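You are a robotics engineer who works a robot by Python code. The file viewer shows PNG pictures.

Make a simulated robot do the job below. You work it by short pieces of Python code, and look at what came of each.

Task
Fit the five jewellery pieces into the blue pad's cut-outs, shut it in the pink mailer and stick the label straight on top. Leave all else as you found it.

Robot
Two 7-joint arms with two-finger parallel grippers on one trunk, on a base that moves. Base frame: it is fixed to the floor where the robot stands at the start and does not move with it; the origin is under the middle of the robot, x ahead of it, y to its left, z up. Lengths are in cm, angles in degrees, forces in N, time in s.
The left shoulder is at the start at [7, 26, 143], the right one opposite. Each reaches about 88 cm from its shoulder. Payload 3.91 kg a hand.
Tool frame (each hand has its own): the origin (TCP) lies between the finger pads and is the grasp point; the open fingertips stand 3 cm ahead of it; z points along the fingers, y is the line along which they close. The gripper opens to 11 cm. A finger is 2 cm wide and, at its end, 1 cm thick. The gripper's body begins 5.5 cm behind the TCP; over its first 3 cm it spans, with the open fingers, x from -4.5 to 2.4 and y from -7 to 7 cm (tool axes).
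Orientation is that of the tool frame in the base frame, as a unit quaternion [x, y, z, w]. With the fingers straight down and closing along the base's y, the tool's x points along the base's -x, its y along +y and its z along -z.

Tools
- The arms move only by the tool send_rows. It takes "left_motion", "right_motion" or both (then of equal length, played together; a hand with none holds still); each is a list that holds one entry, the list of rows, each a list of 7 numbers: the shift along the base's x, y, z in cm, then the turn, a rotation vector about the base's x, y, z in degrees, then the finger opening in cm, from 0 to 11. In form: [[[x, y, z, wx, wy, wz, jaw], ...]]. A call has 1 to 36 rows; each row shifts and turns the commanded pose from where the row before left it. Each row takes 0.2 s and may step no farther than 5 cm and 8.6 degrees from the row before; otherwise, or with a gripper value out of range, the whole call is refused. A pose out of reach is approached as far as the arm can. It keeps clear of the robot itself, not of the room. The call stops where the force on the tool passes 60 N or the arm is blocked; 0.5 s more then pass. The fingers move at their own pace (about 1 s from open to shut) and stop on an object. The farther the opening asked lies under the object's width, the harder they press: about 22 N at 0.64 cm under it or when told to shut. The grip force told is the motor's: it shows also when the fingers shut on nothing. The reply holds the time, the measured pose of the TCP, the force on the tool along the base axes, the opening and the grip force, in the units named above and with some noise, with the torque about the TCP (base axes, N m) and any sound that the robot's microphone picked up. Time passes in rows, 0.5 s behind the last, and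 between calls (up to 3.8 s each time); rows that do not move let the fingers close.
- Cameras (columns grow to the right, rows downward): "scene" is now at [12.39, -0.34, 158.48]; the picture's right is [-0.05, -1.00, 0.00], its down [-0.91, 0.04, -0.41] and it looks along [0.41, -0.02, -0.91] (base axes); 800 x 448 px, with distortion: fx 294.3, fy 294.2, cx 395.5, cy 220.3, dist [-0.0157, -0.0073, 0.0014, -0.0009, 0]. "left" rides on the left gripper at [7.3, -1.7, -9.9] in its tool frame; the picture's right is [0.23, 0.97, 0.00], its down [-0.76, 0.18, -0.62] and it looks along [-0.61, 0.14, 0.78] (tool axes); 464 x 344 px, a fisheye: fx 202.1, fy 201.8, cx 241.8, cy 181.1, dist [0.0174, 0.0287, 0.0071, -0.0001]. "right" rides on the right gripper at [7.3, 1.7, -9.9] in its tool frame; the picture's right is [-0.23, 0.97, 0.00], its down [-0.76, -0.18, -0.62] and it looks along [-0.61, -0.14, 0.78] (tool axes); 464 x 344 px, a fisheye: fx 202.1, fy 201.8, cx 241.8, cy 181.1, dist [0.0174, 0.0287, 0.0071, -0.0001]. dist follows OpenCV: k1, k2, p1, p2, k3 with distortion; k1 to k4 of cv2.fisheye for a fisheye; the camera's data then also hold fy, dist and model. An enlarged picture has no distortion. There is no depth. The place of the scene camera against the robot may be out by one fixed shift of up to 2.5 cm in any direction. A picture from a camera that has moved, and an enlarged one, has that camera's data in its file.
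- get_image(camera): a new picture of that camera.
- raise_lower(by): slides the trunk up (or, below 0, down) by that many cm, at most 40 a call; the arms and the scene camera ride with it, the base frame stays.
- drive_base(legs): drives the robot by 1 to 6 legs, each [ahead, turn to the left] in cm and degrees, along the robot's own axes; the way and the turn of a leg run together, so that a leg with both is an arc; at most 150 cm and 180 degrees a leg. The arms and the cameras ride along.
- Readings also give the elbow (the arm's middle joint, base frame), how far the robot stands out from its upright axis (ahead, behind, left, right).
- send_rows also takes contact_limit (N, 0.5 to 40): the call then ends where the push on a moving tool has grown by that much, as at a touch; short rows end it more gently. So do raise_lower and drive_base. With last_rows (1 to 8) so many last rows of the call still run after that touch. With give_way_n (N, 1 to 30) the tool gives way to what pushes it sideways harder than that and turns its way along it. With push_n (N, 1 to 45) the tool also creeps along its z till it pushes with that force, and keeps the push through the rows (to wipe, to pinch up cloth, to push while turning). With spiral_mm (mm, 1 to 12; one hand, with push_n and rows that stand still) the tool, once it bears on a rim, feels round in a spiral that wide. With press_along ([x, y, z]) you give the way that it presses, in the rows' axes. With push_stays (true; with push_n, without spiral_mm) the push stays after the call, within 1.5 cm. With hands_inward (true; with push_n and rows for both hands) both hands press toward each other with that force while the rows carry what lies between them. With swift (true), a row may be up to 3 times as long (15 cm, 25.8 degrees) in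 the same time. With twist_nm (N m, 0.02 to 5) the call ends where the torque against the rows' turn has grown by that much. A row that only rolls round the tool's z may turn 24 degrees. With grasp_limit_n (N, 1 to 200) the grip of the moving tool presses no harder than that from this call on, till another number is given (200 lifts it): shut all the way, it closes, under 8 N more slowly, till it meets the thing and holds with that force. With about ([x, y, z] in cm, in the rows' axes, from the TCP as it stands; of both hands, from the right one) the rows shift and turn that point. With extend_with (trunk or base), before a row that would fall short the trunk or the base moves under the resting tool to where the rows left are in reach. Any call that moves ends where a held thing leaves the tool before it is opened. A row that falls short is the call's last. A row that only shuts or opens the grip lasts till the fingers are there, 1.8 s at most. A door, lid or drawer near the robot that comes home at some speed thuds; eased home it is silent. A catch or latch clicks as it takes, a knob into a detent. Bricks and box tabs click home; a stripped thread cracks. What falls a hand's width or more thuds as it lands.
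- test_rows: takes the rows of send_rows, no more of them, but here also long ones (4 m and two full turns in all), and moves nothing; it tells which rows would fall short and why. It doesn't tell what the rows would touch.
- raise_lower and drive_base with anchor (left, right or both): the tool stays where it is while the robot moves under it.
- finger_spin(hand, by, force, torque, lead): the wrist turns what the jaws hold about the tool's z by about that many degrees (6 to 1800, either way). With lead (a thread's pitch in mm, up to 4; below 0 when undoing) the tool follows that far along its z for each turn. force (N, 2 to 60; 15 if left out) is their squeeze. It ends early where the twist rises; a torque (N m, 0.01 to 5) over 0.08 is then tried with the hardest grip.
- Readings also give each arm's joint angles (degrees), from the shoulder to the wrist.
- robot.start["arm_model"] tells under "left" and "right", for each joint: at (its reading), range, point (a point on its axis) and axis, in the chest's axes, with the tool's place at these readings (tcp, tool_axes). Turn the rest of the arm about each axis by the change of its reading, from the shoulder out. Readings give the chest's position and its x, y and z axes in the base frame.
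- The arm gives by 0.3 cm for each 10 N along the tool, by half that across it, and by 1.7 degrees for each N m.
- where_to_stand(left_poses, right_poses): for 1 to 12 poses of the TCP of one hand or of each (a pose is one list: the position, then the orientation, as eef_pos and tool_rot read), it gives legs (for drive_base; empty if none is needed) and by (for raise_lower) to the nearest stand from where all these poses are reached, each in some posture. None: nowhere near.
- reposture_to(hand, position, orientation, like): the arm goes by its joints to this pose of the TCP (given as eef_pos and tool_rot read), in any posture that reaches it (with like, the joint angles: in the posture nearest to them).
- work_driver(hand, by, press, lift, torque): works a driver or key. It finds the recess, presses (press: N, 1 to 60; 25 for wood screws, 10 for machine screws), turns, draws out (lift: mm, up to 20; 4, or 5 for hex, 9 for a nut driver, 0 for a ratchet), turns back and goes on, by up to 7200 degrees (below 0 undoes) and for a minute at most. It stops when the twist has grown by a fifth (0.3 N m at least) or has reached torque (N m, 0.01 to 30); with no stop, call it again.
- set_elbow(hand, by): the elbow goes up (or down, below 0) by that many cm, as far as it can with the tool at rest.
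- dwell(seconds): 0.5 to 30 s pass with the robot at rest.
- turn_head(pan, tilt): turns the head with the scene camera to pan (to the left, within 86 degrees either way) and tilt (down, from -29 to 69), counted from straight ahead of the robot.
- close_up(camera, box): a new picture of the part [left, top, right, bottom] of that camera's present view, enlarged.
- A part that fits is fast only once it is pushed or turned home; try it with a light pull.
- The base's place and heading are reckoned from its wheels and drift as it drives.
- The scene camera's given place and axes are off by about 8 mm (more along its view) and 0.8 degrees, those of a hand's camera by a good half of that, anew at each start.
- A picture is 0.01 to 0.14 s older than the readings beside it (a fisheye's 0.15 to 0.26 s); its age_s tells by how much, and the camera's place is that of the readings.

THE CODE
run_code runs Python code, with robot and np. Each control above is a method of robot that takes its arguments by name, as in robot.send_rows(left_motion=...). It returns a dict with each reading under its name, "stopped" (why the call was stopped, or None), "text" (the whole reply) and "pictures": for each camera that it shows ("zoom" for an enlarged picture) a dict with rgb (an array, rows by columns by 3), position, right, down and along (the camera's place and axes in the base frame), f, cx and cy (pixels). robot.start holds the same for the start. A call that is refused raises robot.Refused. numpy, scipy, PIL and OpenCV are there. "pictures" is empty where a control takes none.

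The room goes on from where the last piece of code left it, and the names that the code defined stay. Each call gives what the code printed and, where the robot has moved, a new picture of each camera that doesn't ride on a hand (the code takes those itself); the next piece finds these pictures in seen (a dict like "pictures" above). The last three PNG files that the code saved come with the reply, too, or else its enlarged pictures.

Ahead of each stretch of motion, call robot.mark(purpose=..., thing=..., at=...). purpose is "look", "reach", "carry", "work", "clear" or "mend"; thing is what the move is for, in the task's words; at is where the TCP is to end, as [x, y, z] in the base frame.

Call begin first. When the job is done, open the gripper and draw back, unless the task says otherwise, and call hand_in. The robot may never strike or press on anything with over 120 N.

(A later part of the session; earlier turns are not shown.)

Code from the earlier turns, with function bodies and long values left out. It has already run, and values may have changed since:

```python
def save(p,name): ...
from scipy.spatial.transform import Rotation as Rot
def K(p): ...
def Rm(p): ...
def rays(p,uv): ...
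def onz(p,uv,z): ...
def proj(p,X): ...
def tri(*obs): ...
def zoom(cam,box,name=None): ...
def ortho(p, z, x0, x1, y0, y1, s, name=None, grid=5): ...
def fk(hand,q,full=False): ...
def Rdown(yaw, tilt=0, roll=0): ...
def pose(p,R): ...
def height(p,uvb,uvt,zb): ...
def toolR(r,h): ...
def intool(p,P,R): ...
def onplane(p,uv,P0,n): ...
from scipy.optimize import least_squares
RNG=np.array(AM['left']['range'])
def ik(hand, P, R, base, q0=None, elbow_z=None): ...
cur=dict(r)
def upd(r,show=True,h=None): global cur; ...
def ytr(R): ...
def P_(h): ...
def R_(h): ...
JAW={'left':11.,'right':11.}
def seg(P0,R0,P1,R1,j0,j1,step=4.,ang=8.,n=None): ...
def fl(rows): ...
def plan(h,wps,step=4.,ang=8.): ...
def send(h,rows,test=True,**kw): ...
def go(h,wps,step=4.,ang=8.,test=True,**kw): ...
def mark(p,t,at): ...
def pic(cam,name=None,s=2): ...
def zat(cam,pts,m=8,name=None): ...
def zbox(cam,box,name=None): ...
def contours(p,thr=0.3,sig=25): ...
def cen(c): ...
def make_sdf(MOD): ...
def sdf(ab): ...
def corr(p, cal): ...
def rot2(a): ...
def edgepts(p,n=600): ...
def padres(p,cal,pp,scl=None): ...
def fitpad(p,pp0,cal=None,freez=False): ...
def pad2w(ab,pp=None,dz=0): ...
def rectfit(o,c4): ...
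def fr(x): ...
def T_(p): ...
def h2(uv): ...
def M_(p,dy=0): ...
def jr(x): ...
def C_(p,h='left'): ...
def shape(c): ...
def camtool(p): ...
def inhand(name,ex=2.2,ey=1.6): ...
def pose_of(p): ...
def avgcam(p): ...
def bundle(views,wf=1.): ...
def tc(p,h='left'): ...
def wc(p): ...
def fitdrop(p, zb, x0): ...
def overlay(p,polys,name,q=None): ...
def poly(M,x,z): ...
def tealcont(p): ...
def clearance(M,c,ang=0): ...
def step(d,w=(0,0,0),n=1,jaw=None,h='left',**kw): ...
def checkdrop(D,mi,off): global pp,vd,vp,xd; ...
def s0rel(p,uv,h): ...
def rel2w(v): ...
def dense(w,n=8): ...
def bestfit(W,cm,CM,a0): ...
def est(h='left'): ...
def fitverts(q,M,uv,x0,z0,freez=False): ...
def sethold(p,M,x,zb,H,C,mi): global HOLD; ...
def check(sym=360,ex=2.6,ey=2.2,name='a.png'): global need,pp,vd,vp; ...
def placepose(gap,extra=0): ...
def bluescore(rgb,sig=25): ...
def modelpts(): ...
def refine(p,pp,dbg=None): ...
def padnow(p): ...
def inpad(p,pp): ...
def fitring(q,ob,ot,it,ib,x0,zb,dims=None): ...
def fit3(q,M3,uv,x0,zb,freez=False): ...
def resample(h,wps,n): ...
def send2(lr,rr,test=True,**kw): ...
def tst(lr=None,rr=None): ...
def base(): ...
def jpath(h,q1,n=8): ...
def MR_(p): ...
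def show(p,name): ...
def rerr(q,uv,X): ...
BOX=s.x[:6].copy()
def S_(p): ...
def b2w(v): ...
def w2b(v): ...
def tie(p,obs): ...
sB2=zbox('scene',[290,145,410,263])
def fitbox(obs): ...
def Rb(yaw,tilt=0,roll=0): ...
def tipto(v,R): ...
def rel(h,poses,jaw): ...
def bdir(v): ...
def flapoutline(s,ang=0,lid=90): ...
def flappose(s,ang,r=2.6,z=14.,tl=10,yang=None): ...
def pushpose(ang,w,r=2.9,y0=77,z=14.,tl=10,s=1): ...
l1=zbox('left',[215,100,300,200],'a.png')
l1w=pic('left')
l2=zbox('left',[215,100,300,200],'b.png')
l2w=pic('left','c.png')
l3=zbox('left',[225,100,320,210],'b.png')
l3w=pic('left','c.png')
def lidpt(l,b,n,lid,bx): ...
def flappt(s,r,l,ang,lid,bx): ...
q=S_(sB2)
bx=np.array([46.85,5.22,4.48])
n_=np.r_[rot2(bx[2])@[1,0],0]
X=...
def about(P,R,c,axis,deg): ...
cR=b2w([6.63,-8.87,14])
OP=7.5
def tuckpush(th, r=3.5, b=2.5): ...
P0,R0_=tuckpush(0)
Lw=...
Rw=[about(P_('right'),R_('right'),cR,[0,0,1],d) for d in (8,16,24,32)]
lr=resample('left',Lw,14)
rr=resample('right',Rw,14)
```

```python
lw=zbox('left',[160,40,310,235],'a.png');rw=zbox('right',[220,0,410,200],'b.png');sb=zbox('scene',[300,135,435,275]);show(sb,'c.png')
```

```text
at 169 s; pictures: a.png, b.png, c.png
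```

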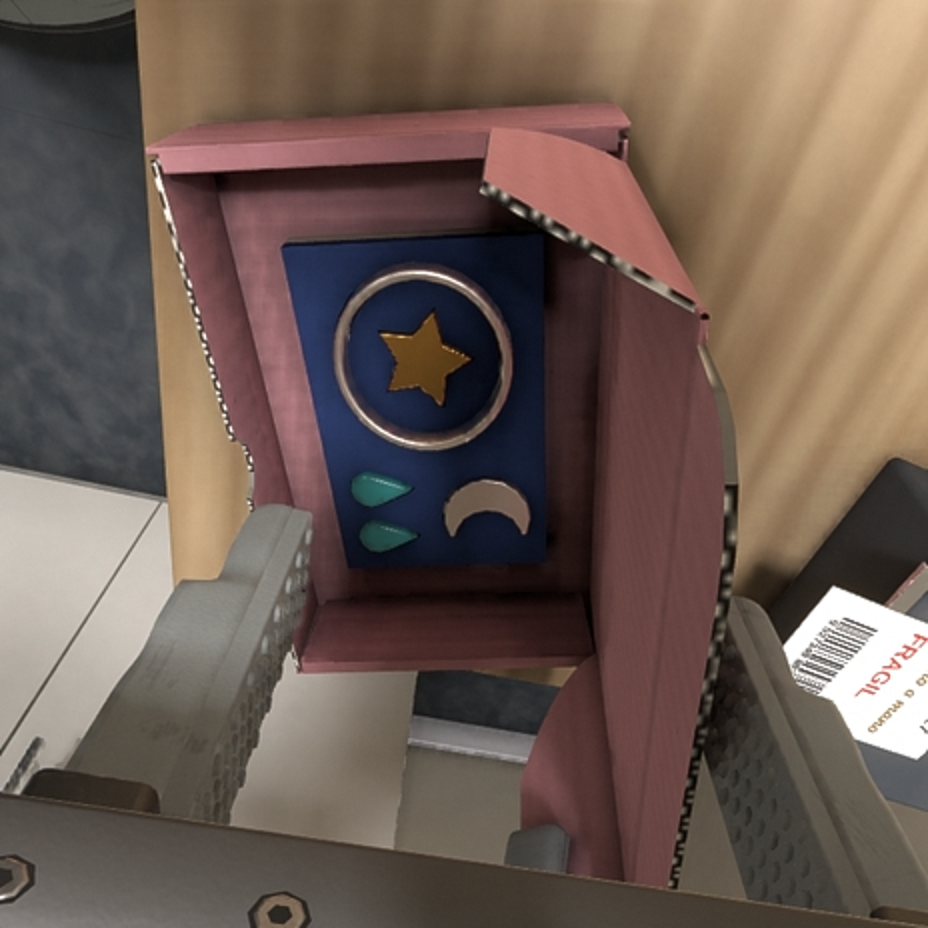

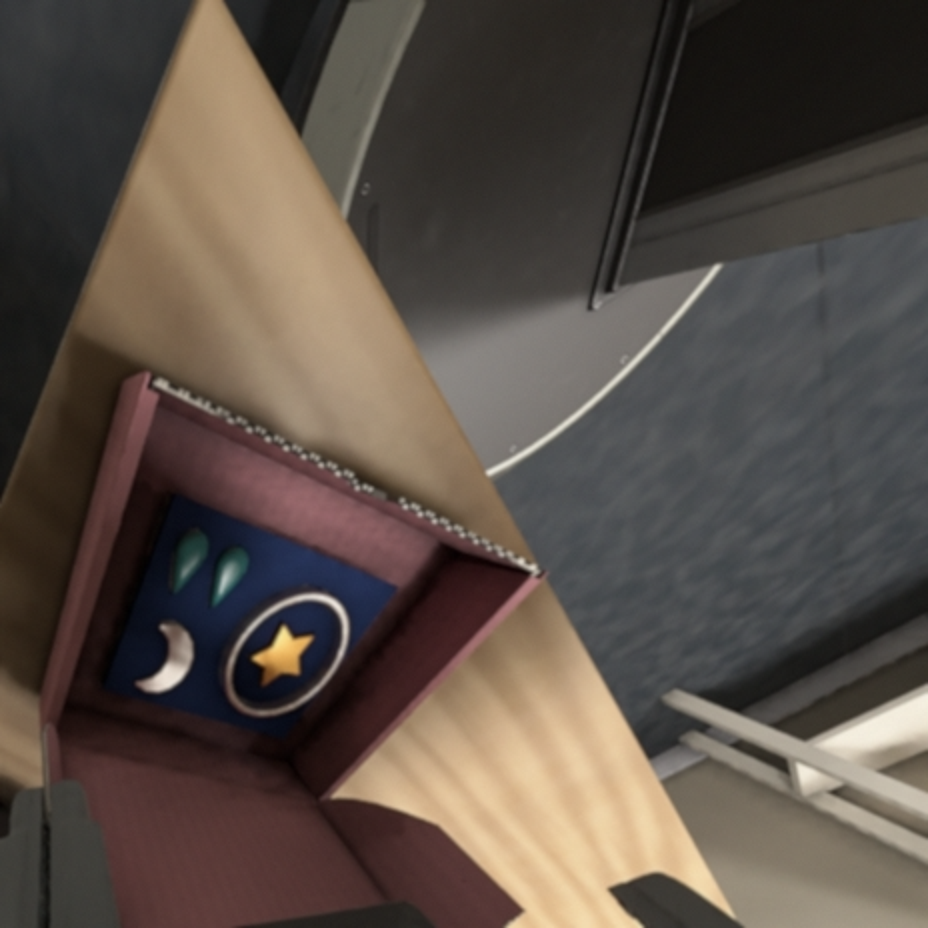

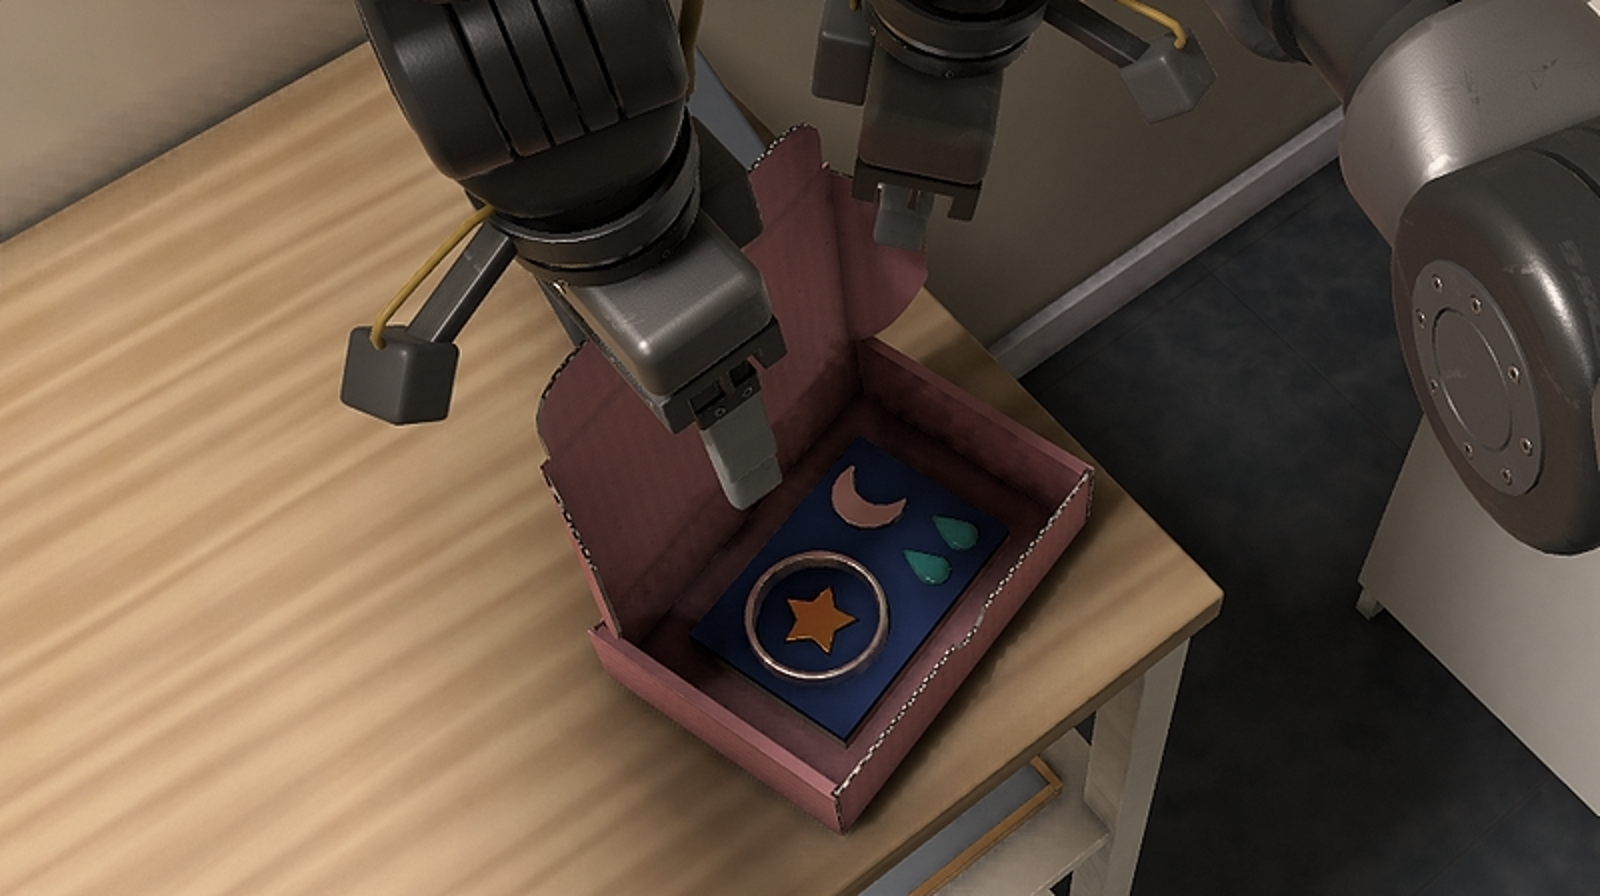

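```python
def kp(name,x):
    bx=x[:3];lid,fL,fR,tk=x[3:7]
    if name[:2] in('FL','FR','BL','BR'):
        return np.r_[bx[:2]+rot2(bx[2])@[(-6.78 if name[0]=='F' else 6.72),(9.77 if name[1]=='L' else -9.77)],84.53 if name[2]=='t' else 80.03]
    if name in('lidL','lidR'): return lidpt(12.92,8.87 if name[3]=='L' else -8.87,0,lid,bx)
    if name[1]=='f':
        s=1 if name[0]=='L' else -1;return flappt(s,3.85,11.15 if name[2]=='T' else 5.6,fL if s>0 else fR,lid,bx)
    if name[:4]=='tuck':
        r,b=(4.15,6.72) if len(name)==5 else (3.6,7.76)
        return lidpt(12.92+r*np.cos(np.radians(tk)),b if name[4]=='L' else -b,r*np.sin(np.radians(tk)),lid,bx)
STATE=np.r_[BOX[:3],90,64,46,0]
def cam(p):
    if 'P' not in p: return S_(p)
    return wc(p) if (p['R'].inv().apply(p['position']-p['P']))[1]<0 else C_(p,'right')
def fitstate(obs,x0=None):
    global STATE
    x0=STATE.copy() if x0 is None else np.array(x0,float);O=[(cam(p),k,h2(uv)) for p,d in obs for k,uv in d.items()]
    O=[(q['position'],rays(q,uv)[0],k,.6 if q['position'][2]>140 else 1) for q,k,uv in O]
    f=lambda x:np.r_[np.concatenate([w*np.cross(d,kp(k,x)-o) for o,d,k,w in O]),(x-x0)*1e-4]
    s=least_squares(f,x0);print('state',s.x,np.linalg.norm(s.fun[:-7].reshape(-1,3),axis=1));STATE=s.x;BOX[:3]=s.x[:3];return s.x
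fitstate([(lw,dict(FLt=(146,151),BLt=(631,125),BLb=(618,103),FRt=(299,673),lidL=(706,316),LfT=(483,188),LfC=(491,129),tuckL2=(732,487))),(rw,dict(FRt=(146,372),FLt=(547,574))),(sb,dict(FLt=(833,795),FLb=(842,836),BLt=(587,632),FRt=(1096,469),lidL=(541,466),lidR=(828,163)))],[45,3,22,90,64,60,5])
def Bz(bx): return Rot.from_euler('z',bx[2],degrees=True)
def tuckgrip(bx,th,lid=90,t=58,b=5.,r=2.7):
    tipw=lidpt(12.92+r*np.cos(np.radians(th)),b,r*np.sin(np.radians(th)),lid,bx)
    R=Bz(bx)*Rot.from_euler('y',-(th+90-lid),degrees=True)*Rdown(-90,t)
    return tipw-R.apply([0,0,3]),R
cR=lidpt(9,-8.87,0,STATE[3],STATE);print(cR)
def swung(yaw): return np.r_[cR[:2]-rot2(yaw)@[6.63,-8.87],yaw]
for t in (58,45):
  for y1 in (4.3,):
    PS=[tuckgrip(STATE,STATE[6],STATE[3],tt) for tt in (20,40,t)]+[tuckgrip(swung(y),0,90,t) for y in (15,10,y1)]+[tuckgrip(swung(y1),a,90,t) for a in range(10,141,10)]
    tst(rel('left',PS,0))
```

```text
state [45.21  2.85 19.89 89.65 64.68 60.    0.23] [0.21 0.08 0.03 0.19 0.07 0.12 0.18 0.02 0.22 0.3  0.26 0.16 0.11 0.15
 0.13 0.18]
[54.41 -3.25 93.5 ]
every row is in reach
left hand would fall short: row 20 (row 20: the arm would meet the robot's body; short by 0.8 cm and 10.0 degrees; another posture of the arm reaches the last pose; with extend_with the robot looks for a place from which the rows are in reach)
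at 169 s; pictures: scene
```

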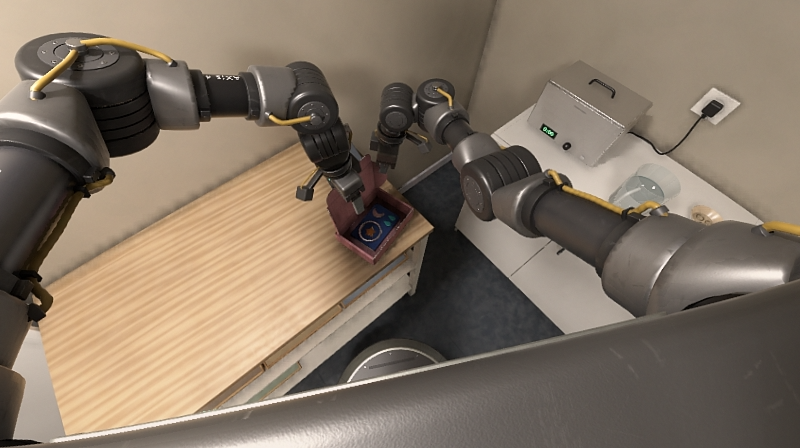

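```python
mark('mend',"pink mailer's tuck flap",tuckgrip(swung(4.3),0)[0])
PS=[tuckgrip(STATE,0,STATE[3],25,4,2.4)+(5.,),tuckgrip(STATE,0,STATE[3],58)+(2.5,)]
rows=plan('left',PS);rows[0][6]=7.5
send('left',rows+[[0]*6+[2.5]])
lw=zbox('left',[130,20,330,235],'a.png');sb=zbox('scene',[280,115,435,275],'b.png')
```

```text
left pos [48.82, 12.29, 101.63] ytr [-71.1  58.3   1. ] F [-0.4, 0.9, 0.0] w 2.54 gf 0.1 q [60.2, 36.5, -110.4, 106.1, 12.2, -30.9, 67.1] elb [47.82, 54.89, 125.99]
 t 171.5 base [-1.88, 26.27, -24.2] chest [-1.98, 26.17, 142.85] stopped None
   left joints allow a turn about the tool's z of : [250.0, -120.0]
at 171 s; pictures: scene, a.png, b.png
```

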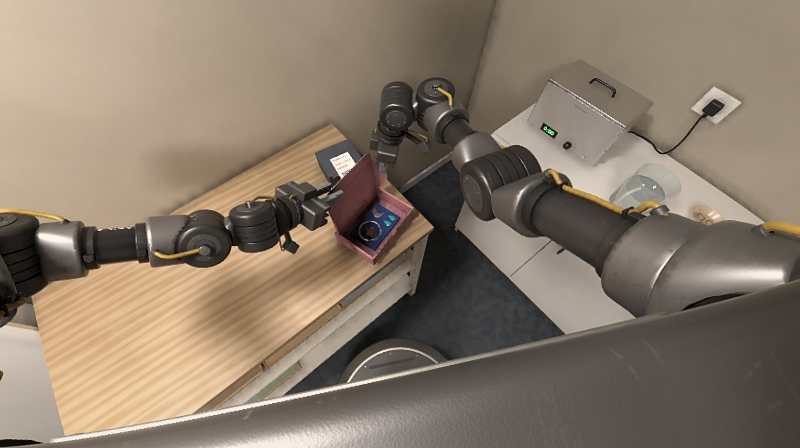

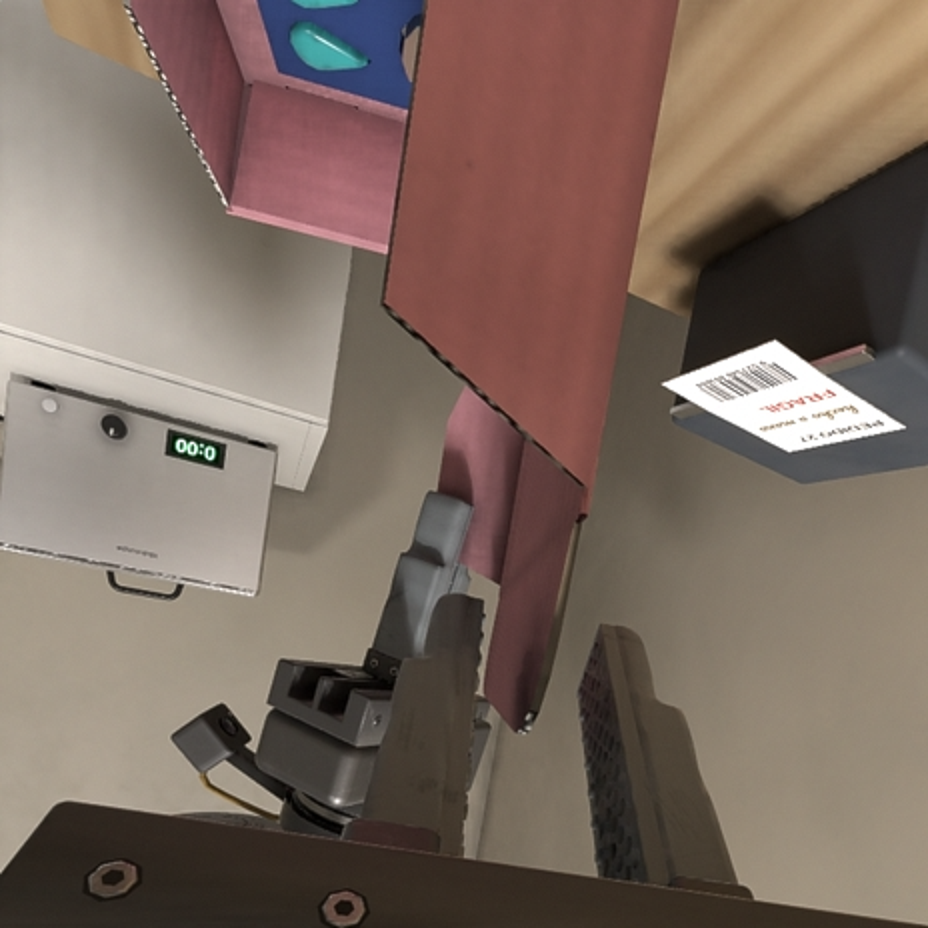

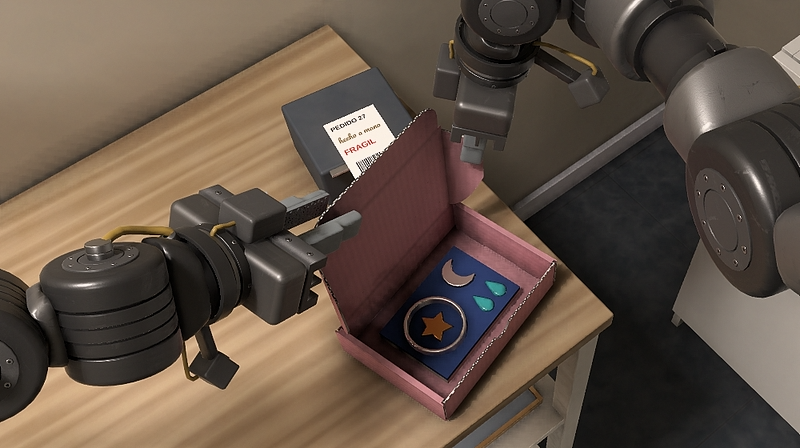

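```python
lLab2=zbox('left',[262,88,335,150],'c.png')
G=.4
B1=swung(4.3)
rows=[[0]*6+[G]]*2+rel('left',[tuckgrip(swung(y),0) for y in (17,14,11,8,5.5,4.3)],G)
send('left',rows)
mark('work',"pink mailer's tuck flap",tuckgrip(B1,125)[0])
send('left',rel('left',[tuckgrip(B1,a) for a in range(7,57,7)],G)+[[0]*6+[G]]*3);print(cur['left_torque'])
lw=zbox('left',[130,20,330,235],'a.png');sb=zbox('scene',[280,115,435,275],'b.png')
```

```text
left pos [53.11, 13.11, 101.8] ytr [-85.4  58.   -0. ] F [-1.1, 0.3, 0.1] w 0.49 gf 0.7 q [67.3, 37.7, -112.8, 94.4, 3.4, -4.5, 68.7] elb [49.3, 54.31, 129.36]
 t 174.2 base [-1.88, 26.27, -24.2] chest [-2.13, 26.2, 142.84] stopped None
   left joints allow a turn about the tool's z of : [250.0, -120.0]
left pos [49.64, 12.94, 99.79] ytr [-138.3   28.2   70.2] F [0.7, -1.4, 2.8] w 0.33 gf 1.0 q [52.5, 30.7, -120.4, 98.1, 49.4, -30.6, -4.5] elb [45.25, 52.07, 120.71]
 t 176.5 base [-1.88, 26.27, -24.2] chest [-2.12, 26.24, 142.74] stopped None
   left_mean force : [1.59, -0.83, 3.14]
   right_mean force : [-0.57, 1.35, -1.28]
   left joints allow a turn about the tool's z of : [180.0, -230.0]
[-0.06, 0.01, 0.05]
at 177 s; pictures: scene, c.png, a.png, b.png
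```

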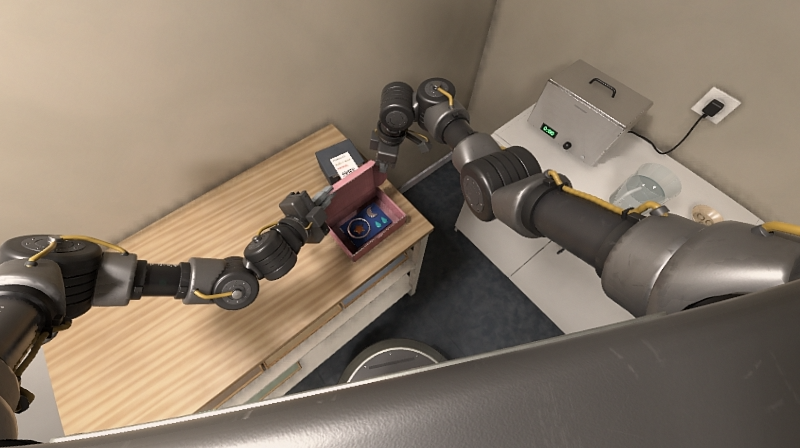

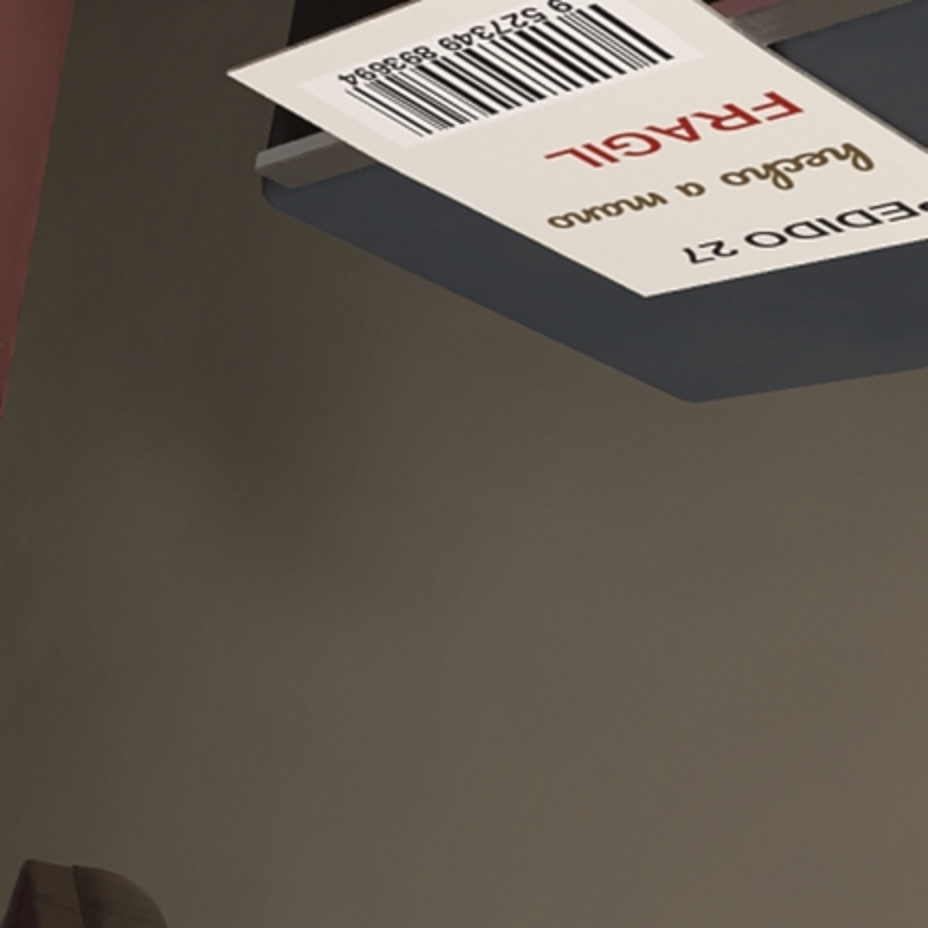

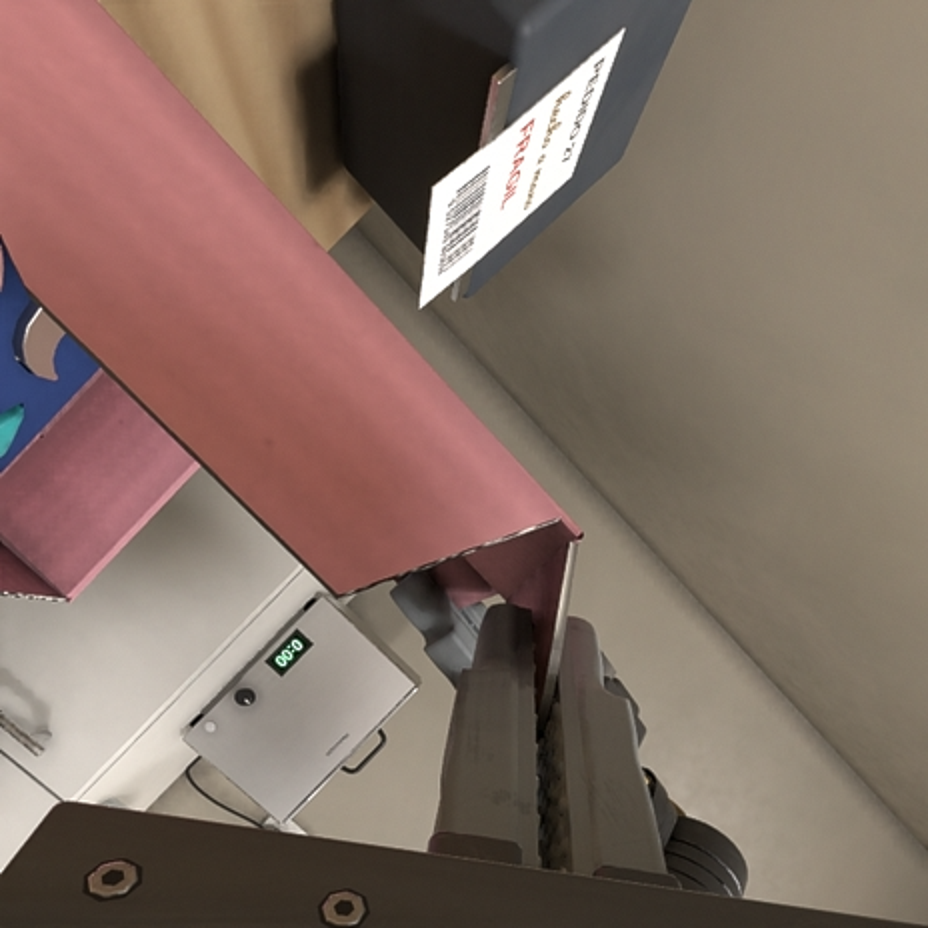

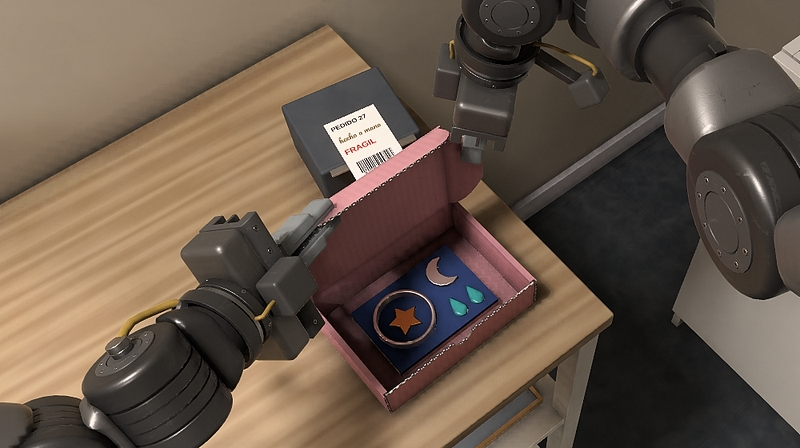

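```python
lLab3=lw
def tg2(a,dz): P,R=tuckgrip(B1,a);return P+[0,0,dz],R
send('left',rel('left',[tg2(a,.1) for a in range(63,106,7)],G)+[[0]*6+[G]]*2);print(cur['left_torque'])
lw=zbox('left',[130,20,330,235],'a.png');sb=zbox('scene',[250,115,435,295],'b.png')
```

```text
left pos [49.09, 12.62, 96.58] ytr [-142.6  -13.    98.4] F [1.2, -1.1, 6.6] w 0.38 gf 3.2 q [32.9, 18.8, -111.0, 65.4, 72.1, -2.2, -46.3] elb [36.1, 48.06, 111.69]
 t 178.6 base [-1.88, 26.27, -24.2] chest [-2.12, 26.23, 142.94] stopped None
   left_mean force : [0.76, -0.08, 6.45]
   right_mean force : [-0.08, -0.79, -2.11]
   left joints allow a turn about the tool's z of : [130.0, -290.0]
[-0.07, -0.14, -0.04]
at 179 s; pictures: scene, a.png, b.png
```

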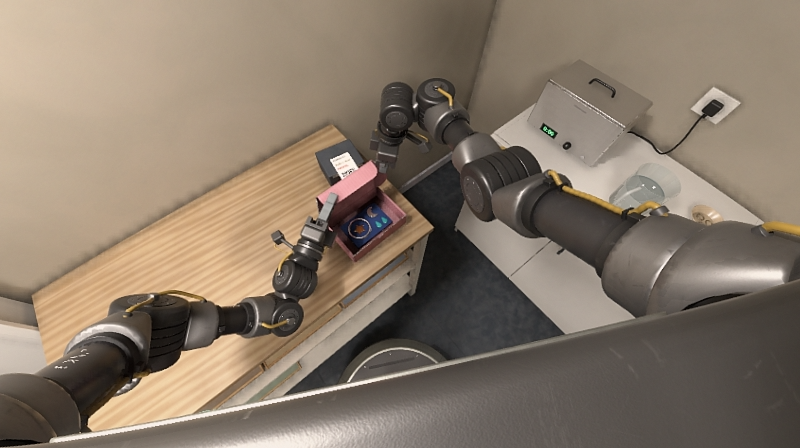

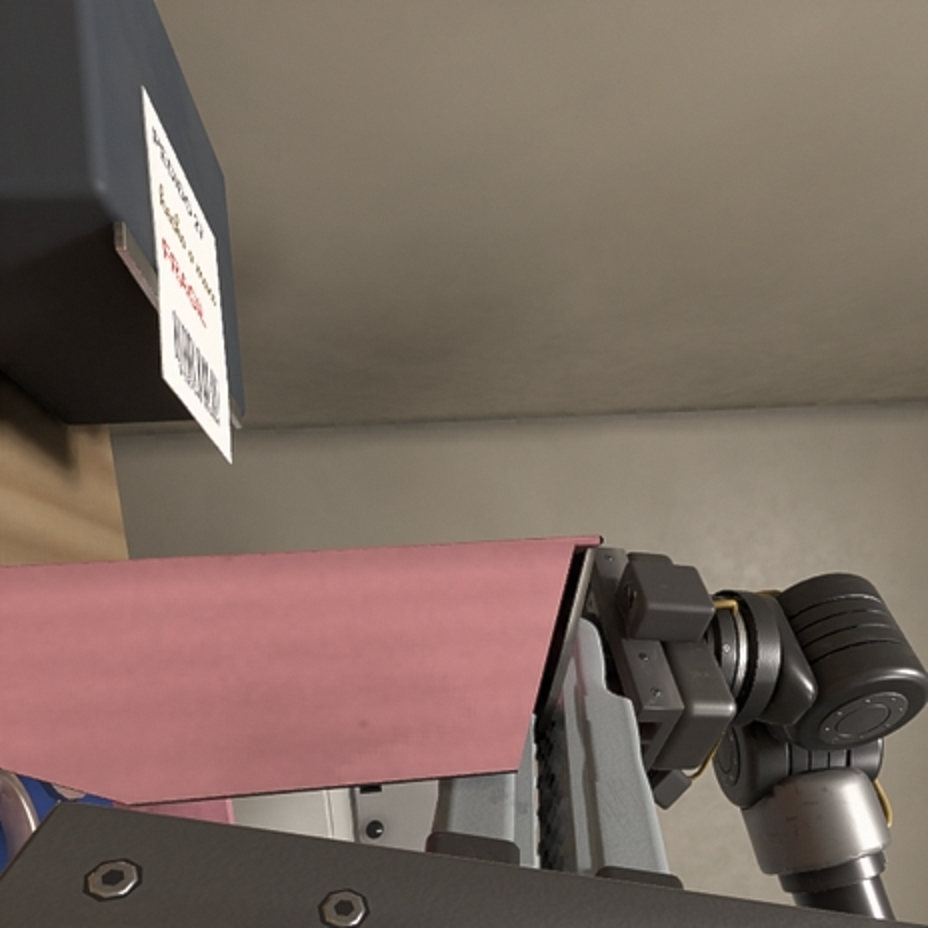

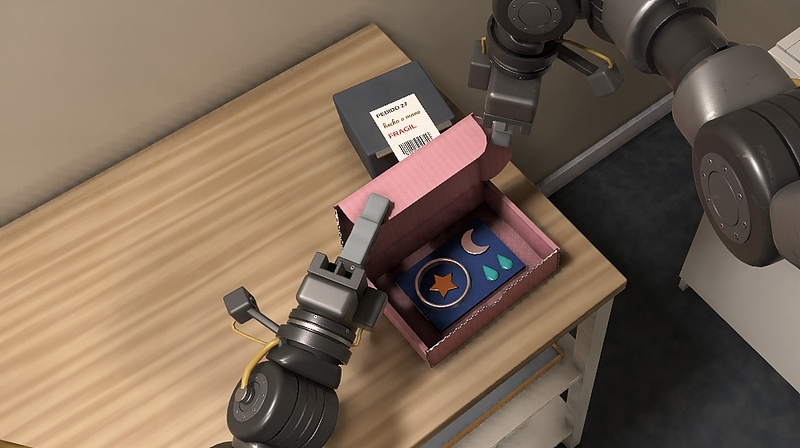

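```python
lLab4=lw
def armpts(h,q):
    b=base();B=Rot.from_euler('z',b[2],degrees=True);o=np.array([b[0],b[1],b[3]]);return B.apply(fk(h,q,True)[2])+o
def dls(h,poses,q=None):
    q=np.array(cur[h+'_joint angles'] if q is None else q,float);out=[]
    b=base();B=Rot.from_euler('z',b[2],degrees=True);o=np.array([b[0],b[1],b[3]])
    for P,R in poses:
        Pc=B.inv().apply(P-o);Rc=(B.inv()*R).as_matrix()
        def e(q): p,T=fk(h,q);return np.r_[Pc-p,np.degrees(Rot.from_matrix(Rc@T.T).as_rotvec())]
        for it in range(30):
            e0=e(q);J=np.array([(e0-e(q+np.eye(7)[k]*.01))/.01 for k in range(7)]).T
            dq=J.T@np.linalg.solve(J@J.T+1e-3*np.eye(6),e0);q=np.clip(q+np.clip(dq,-5,5),RNG[:,0],RNG[:,1])
        out.append((q.copy(),np.linalg.norm(e(q))))
    return out
print(w2b(armpts('left',cur['left_joint angles'])[3:6]))
for a,(q,e) in zip((112,119,126,133),dls('left',[tg2(a,.2) for a in (112,119,126,133)])): print(a,q.round(0),round(e,2),w2b(armpts('left',q)[3:6]).round(1).tolist())
```

```text
[[ 6.83 45.35 31.49]
 [ 0.07 33.1  12.7 ]
 [ 1.84 25.66 13.97]]
112 [  31.   17. -110.   57.   75.    2.  -47.] 0.0 [[5.2, 45.0, 30.6], [0.3, 33.3, 10.9], [2.5, 26.0, 12.2]]
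119 [  29.   13. -108.   47.   77.    8.  -47.] 0.0 [[2.9, 43.9, 29.6], [0.5, 32.9, 9.1], [3.2, 25.8, 10.7]]
126 [  26.    8. -102.   32.   80.   18.  -44.] 0.0 [[-0.7, 42.3, 28.5], [0.4, 32.2, 7.4], [4.1, 25.6, 9.2]]
133 [ 21.   2. -74.  23.  72.  47. -53.] 0.0 [[-4.4, 40.4, 27.9], [-1.1, 29.8, 7.3], [5.2, 25.3, 7.8]]
at 179 s; pictures: none, as the robot has not moved
```

```python
send('left',rel('left',[tg2(a,d) for a,d in ((110,.18),(115,.22),(120,.25),(125,.28))],G)+[[0]*6+[G]]*3);print(cur['left_torque'])
print(w2b(armpts('left',cur['left_joint angles'])[3:6]))
lw=zbox('left',[130,20,330,235],'a.png');sb=zbox('scene',[250,115,435,295],'b.png')
```

```text
left pos [49.43, 12.86, 95.36] ytr [-138.5  -29.2  110.4] F [-0.4, -0.5, 5.8] w 0.38 gf 2.7 q [23.8, 11.0, -92.2, 42.7, 71.1, 24.6, -54.2] elb [30.53, 44.68, 108.17]
 t 180.1 base [-1.88, 26.27, -24.2] chest [-2.13, 26.22, 142.9] stopped None
   left_mean force : [-1.07, -1.02, 5.95]
   right_mean force : [0.11, -0.19, -2.06]
   left joints allow a turn about the tool's z of : [130.0, -350.0]
[-0.1, -0.15, -0.02]
[[ 0.34 44.29 28.34]
 [-0.48 31.76  8.57]
 [ 3.8  25.37  9.49]]
at 180 s; pictures: scene, a.png, b.png
```

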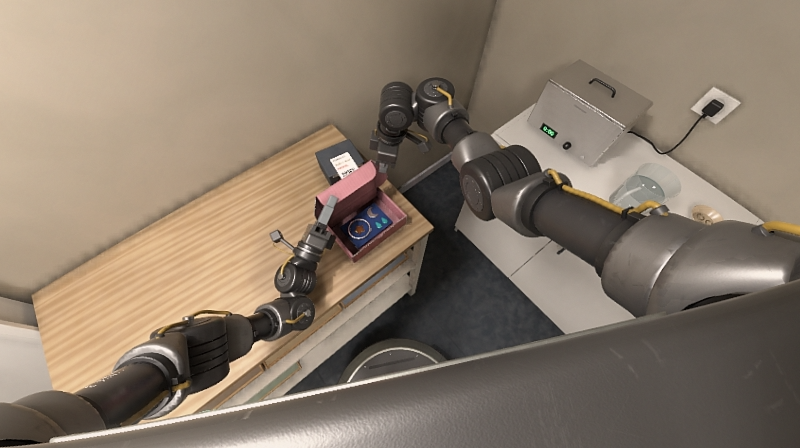

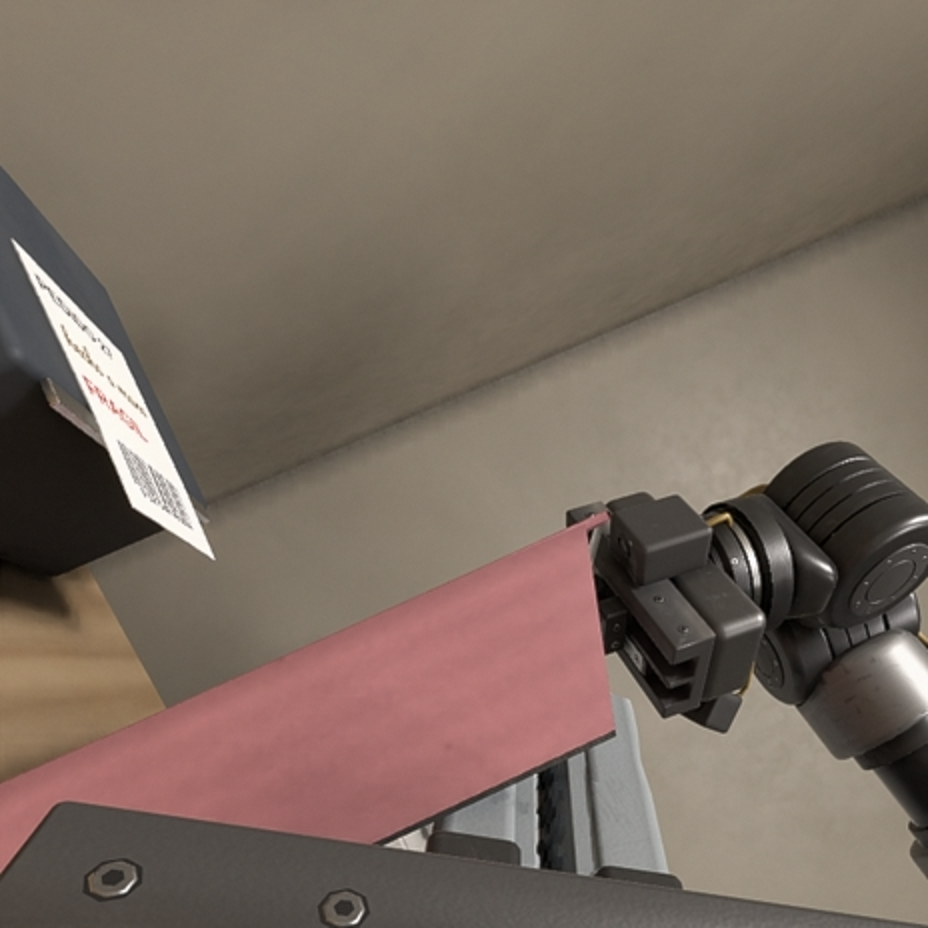

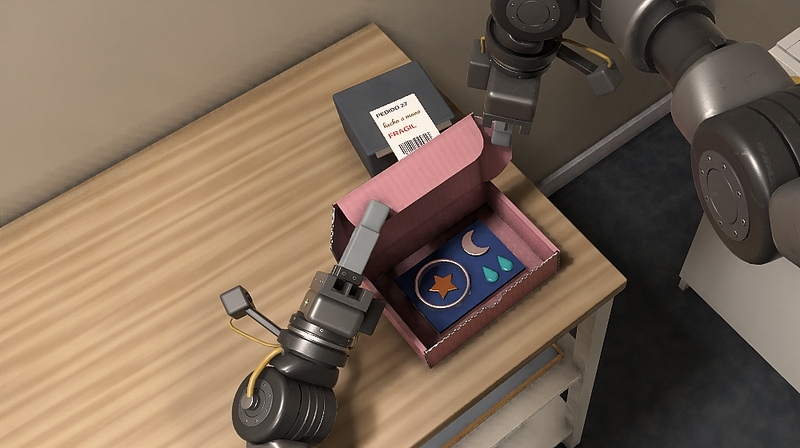

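```python
BOX[:3]=B1;STATE[:3]=B1
s0=zbox('scene',[280,110,440,270],'s.png');l0=zbox('left',[60,0,404,344],'l.png');r0=zbox('right',[60,0,404,344],'r.png')
```

```text
at 180 s; pictures: s.png, l.png, r.png
```

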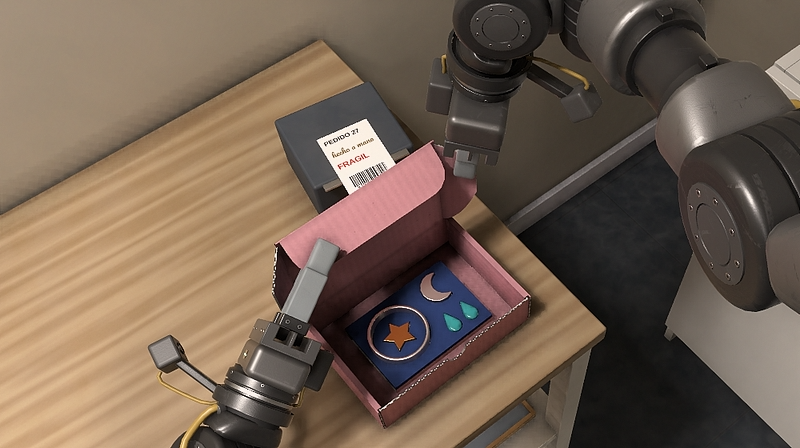

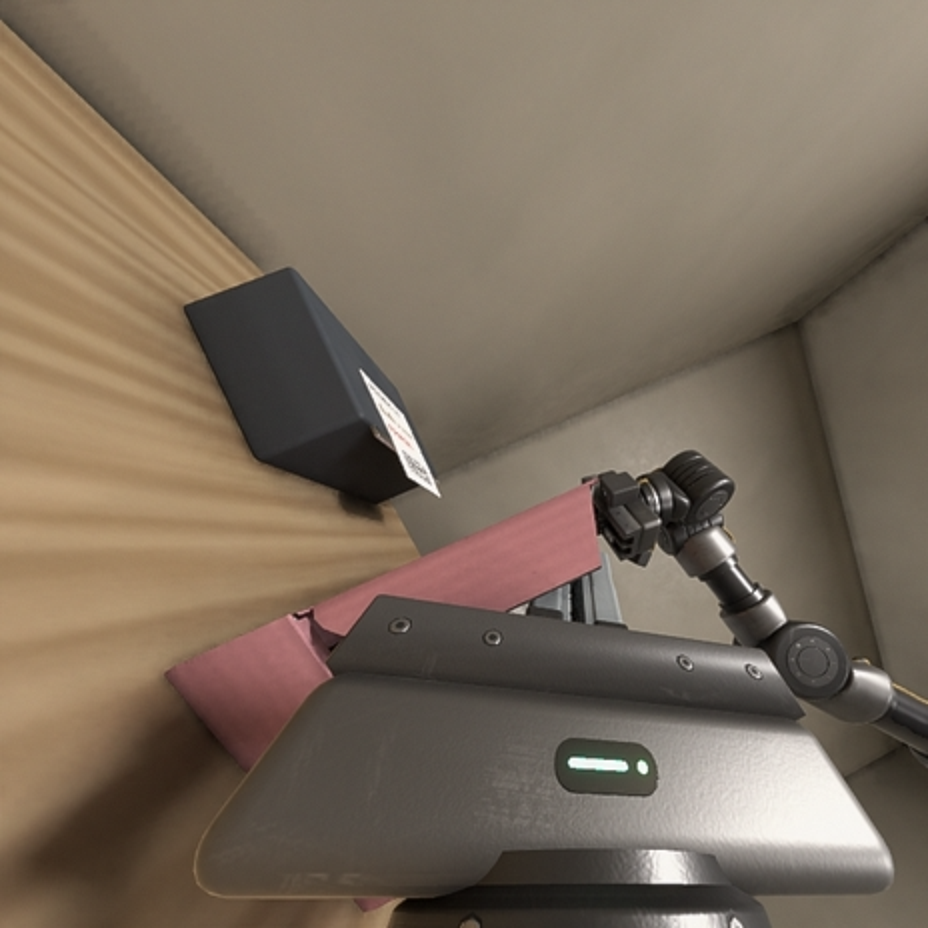

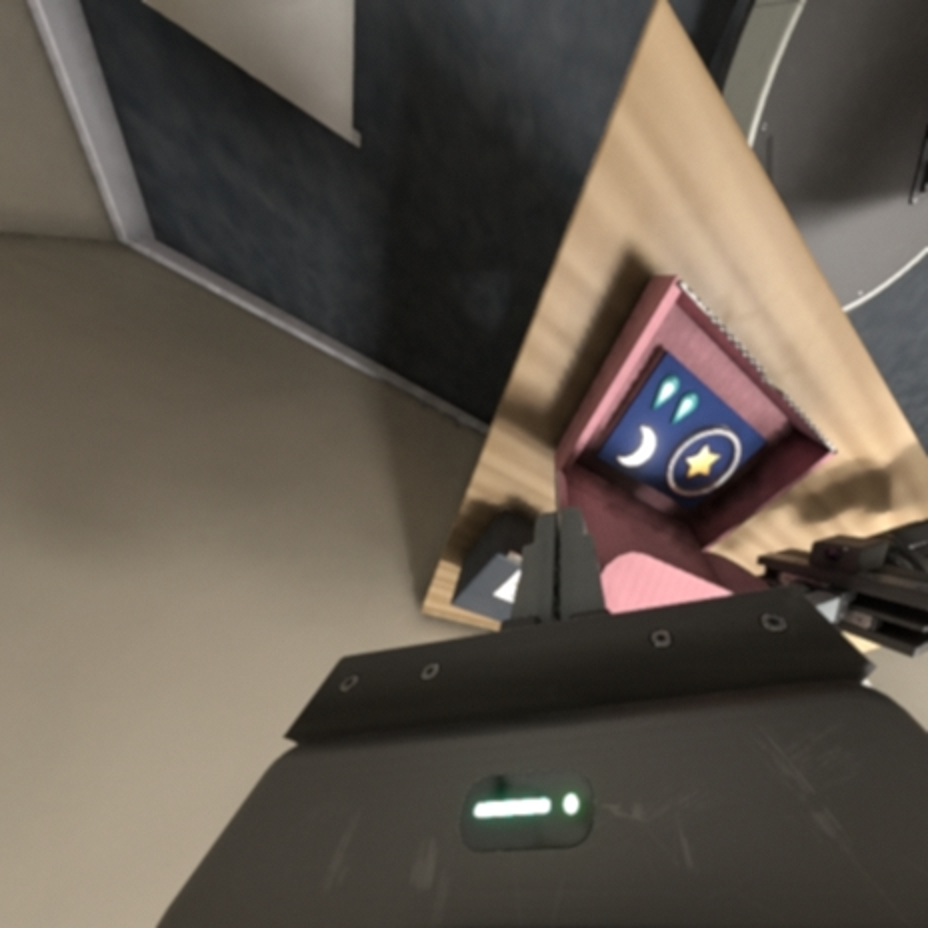

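```python
np.set_printoptions(precision=2,suppress=True,linewidth=160)
print('right now',P_('right'),ytr(R_('right')),'model',flappose(-1,46)[0],ytr(flappose(-1,46)[1]))
def rflap(ang,phi=90,r=2.8,z=13.3,tl=27):
    P,R=flappose(-1,ang,r,z,tl)
    return about(P,R,b2w([6.63,0,4.5]),bdir([0,1,0]),-(90-phi))
poses=[rflap(46)]+[rflap(a) for a in (60,75,94)]+[rflap(94,f) for f in (80,70,60,50,42,35)]
for (P,R),(q,e) in zip(poses,dls('right',poses)):
    print(P,ytr(R),q.round(0),round(e,2),'tip',w2b(P+R.apply([0,0,3])),'cam',w2b(P+R.apply([7.3,1.7,-9.9])),'elb',armpts('right',q)[3])
def lpush(b,phi=90,l=8.5,n=2.6,tl=40):
    R=Rb(-90,tl);c=lidpt(l,b,n,phi,BOX[:3]);return c-R.apply([-.95,0,3]),R
poses=[tg2(a,.1) for a in (110,95,80,70)]+[lpush(14.5),lpush(8.85)]+[lpush(8.85,f) for f in (70,50,35)]
for (P,R),(q,e) in zip(poses,dls('left',poses)):
    print(P,ytr(R),q.round(0),round(e,2),'cam',w2b(P+R.apply([7.3,-1.7,-9.9])),'elb',armpts('left',q)[3])
print(G,JAW)
```

```text
right now [52.   -5.44 96.98] [48.6  9.5  0. ] model [52.33 -5.58 96.95] [48.3 10.  -0. ]
[51.64 -6.36 95.97] [48.3 27.  -0. ] [ 41.  -2.  -2.  48. -67. -63.  -3.] 0.0 tip [  4.62 -10.82  13.3 ] cam [ -5.46 -18.18  21.48] elb [ 18.92  -9.96 116.4 ]
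[50.97 -5.6  95.97] [34.3 27.   0. ] [ 34.  -5.  -1.  62. -61. -68.   7.] 0.0 tip [  4.21 -10.27  13.3 ] cam [ -7.35 -14.98  21.48] elb [ 16.09  -7.24 113.18]
[50.48 -4.63 95.97] [19.3 27.   0. ] [ 28.  -5.  -7.  72. -49. -71.  15.] 0.0 tip [ 3.93 -9.59 13.3 ] cam [ -8.45 -11.15  21.48] elb [ 13.43  -5.45 111.  ]
[50.25 -3.27 95.97] [ 0.3 27.  -0. ] [ 26.  -2. -22.  78. -32. -73.  31.] 0.0 tip [ 3.84 -8.67 13.3 ] cam [-8.38 -6.12 21.48] elb [ 11.63  -6.13 110.06]
[48.32 -3.42 95.08] [-0.2 37.   0.9] [ 20.   6. -30.  86. -23. -61.  32.] 0.0 tip [ 2.35 -8.67 12.68] cam [-11.1   -6.12  18.62] elb [  6.73  -8.81 108.34]
[46.58 -3.55 93.86] [-0.9 46.9  2. ] [ 15.  11. -37.  89. -10. -48.  28.] 0.0 tip [ 1.   -8.67 11.81] cam [-13.28  -6.12  15.32] elb [  2.37 -10.56 107.43]
[45.08 -3.66 92.36] [-2.2 56.9  3.7] [ 11.  14. -40.  88.   0. -33.  23.] 0.0 tip [-0.19 -8.67 10.72] cam [-14.85  -6.12  11.7 ] elb [ -1.05 -10.55 106.74]
[43.86 -3.75 90.62] [-4.8 66.8  6.5] [  7.  14. -41.  83.   6. -15.  20.] 0.0 tip [-1.17 -8.67  9.45] cam [-15.78  -6.12   7.86] elb [ -3.13  -9.68 106.26]
[43.11 -3.81 89.09] [-9.3 74.6 11.3] [  6.  13. -41.  76.  10.   0.  20.] 0.0 tip [-1.78 -8.67  8.31] cam [-16.03  -6.12   4.71] elb [ -3.54  -8.74 106.  ]
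[42.64 -3.85 87.68] [-20.   81.3  22.2] [  6.  11. -42.  67.  13.  14.  21.] 0.0 tip [-2.18 -8.67  7.26] cam [-15.89  -6.12   1.95] elb [ -2.83  -7.55 105.81]
[49.16 12.81 96.05] [-142.1  -16.9  100.9] [ 27.  19. -98.  63.  66.   9. -53.] 0.0 cam [ 4.07 19.81 14.78] elb [ 33.59  48.91 109.89]
[48.92 12.8  97.15] [-143.6   -4.2   92.7] [ 29.  24. -99.  78.  60.  -2. -48.] 0.0 cam [ 3.45 19.81 15.53] elb [ 35.64  51.68 111.42]
[48.96 12.8  98.26] [-143.3    8.5   84.7] [ 31.  29. -97.  89.  52. -12. -39.] 0.0 cam [ 3.04 19.81 16.43] elb [ 37.35  53.84 113.02]
[49.16 12.81 98.99] [-142.1   16.9   79.1] [ 33.  31. -95.  94.  45. -18. -31.] 0.0 cam [ 2.91 19.81 17.07] elb [ 38.5   55.06 114.23]
[49.86 22.51 94.69] [-85.7  40.    0. ] [ 45.  46. -80.  99. -30. -15.  56.] 0.0 cam [ 2.33 29.11 17.58] elb [ 43.88  61.31 122.89]
[50.29 16.87 94.69] [-85.7  40.    0. ] [ 47.  38. -80.  93. -32. -17.  58.] 0.0 cam [ 2.33 23.46 17.58] elb [ 45.05  56.27 121.69]
[47.54 16.67 93.29] [-85.7  40.    0. ] [ 44.  37. -81.  96. -29. -20.  57.] 0.0 cam [-0.42 23.46 16.18] elb [ 44.05  56.4  120.38]
[45.45 16.51 91.03] [-85.7  40.    0. ] [ 41.  36. -82.  95. -25. -22.  54.] 0.0 cam [-2.53 23.46 13.92] elb [ 42.86  56.17 118.84]
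[44.45 16.43 88.93] [-85.7  40.    0. ] [ 39.  35. -83.  92. -22. -21.  51.] 0.0 cam [-3.52 23.46 11.82] elb [ 41.96  55.76 117.69]
0.4 {'left': 0.4, 'right': 0}
at 180 s; pictures: none, as the robot has not moved
```

```python
def boxpolys(x):
    bx=x[:3];lid,fL,fR,tk=x[3:7];ol=[(0,12.5),(3.85,11.1),(3.85,5.5),(2.96,3.3),(2.1,1.9),(1.3,.8),(0,.2)]
    out=[(np.array([kp(k,x) for k in('FLt','FRt','BRt','BLt')]),'lime'),(np.array([lidpt(l,b,0,lid,bx) for l,b in((0,8.87),(12.92,8.87),(12.92,-8.87),(0,-8.87))]),'yellow')]
    for s,f in((1,fL),(-1,fR)): out.append((np.array([flappt(s,r,l,f,lid,bx) for r,l in ol]),'cyan'))
    c,sn=np.cos(np.radians(tk)),np.sin(np.radians(tk))
    out.append((np.array([lidpt(12.92+r*c,b,r*sn,lid,bx) for r,b in((0,8.4),(2.4,8.4),(3.6,7.76),(4.15,6.72),(4.15,-6.72),(3.6,-7.76),(2.4,-8.4),(0,-8.4))]),'white'))
    return out
X=[*B1,90,55,46,122]
s1=zbox('scene',[295,150,400,268],'s.png');r1=zbox('right',[250,90,380,230],'r.png')
overlay(s1,boxpolys(X),'so.png',cam(s1));overlay(r1,boxpolys(X),'ro.png',cam(r1));print(s1['rgb'].shape,r1['rgb'].shape)
```

```text
(448, 800, 3) (464, 464, 3)
at 180 s; pictures: r.png, so.png, ro.png
```

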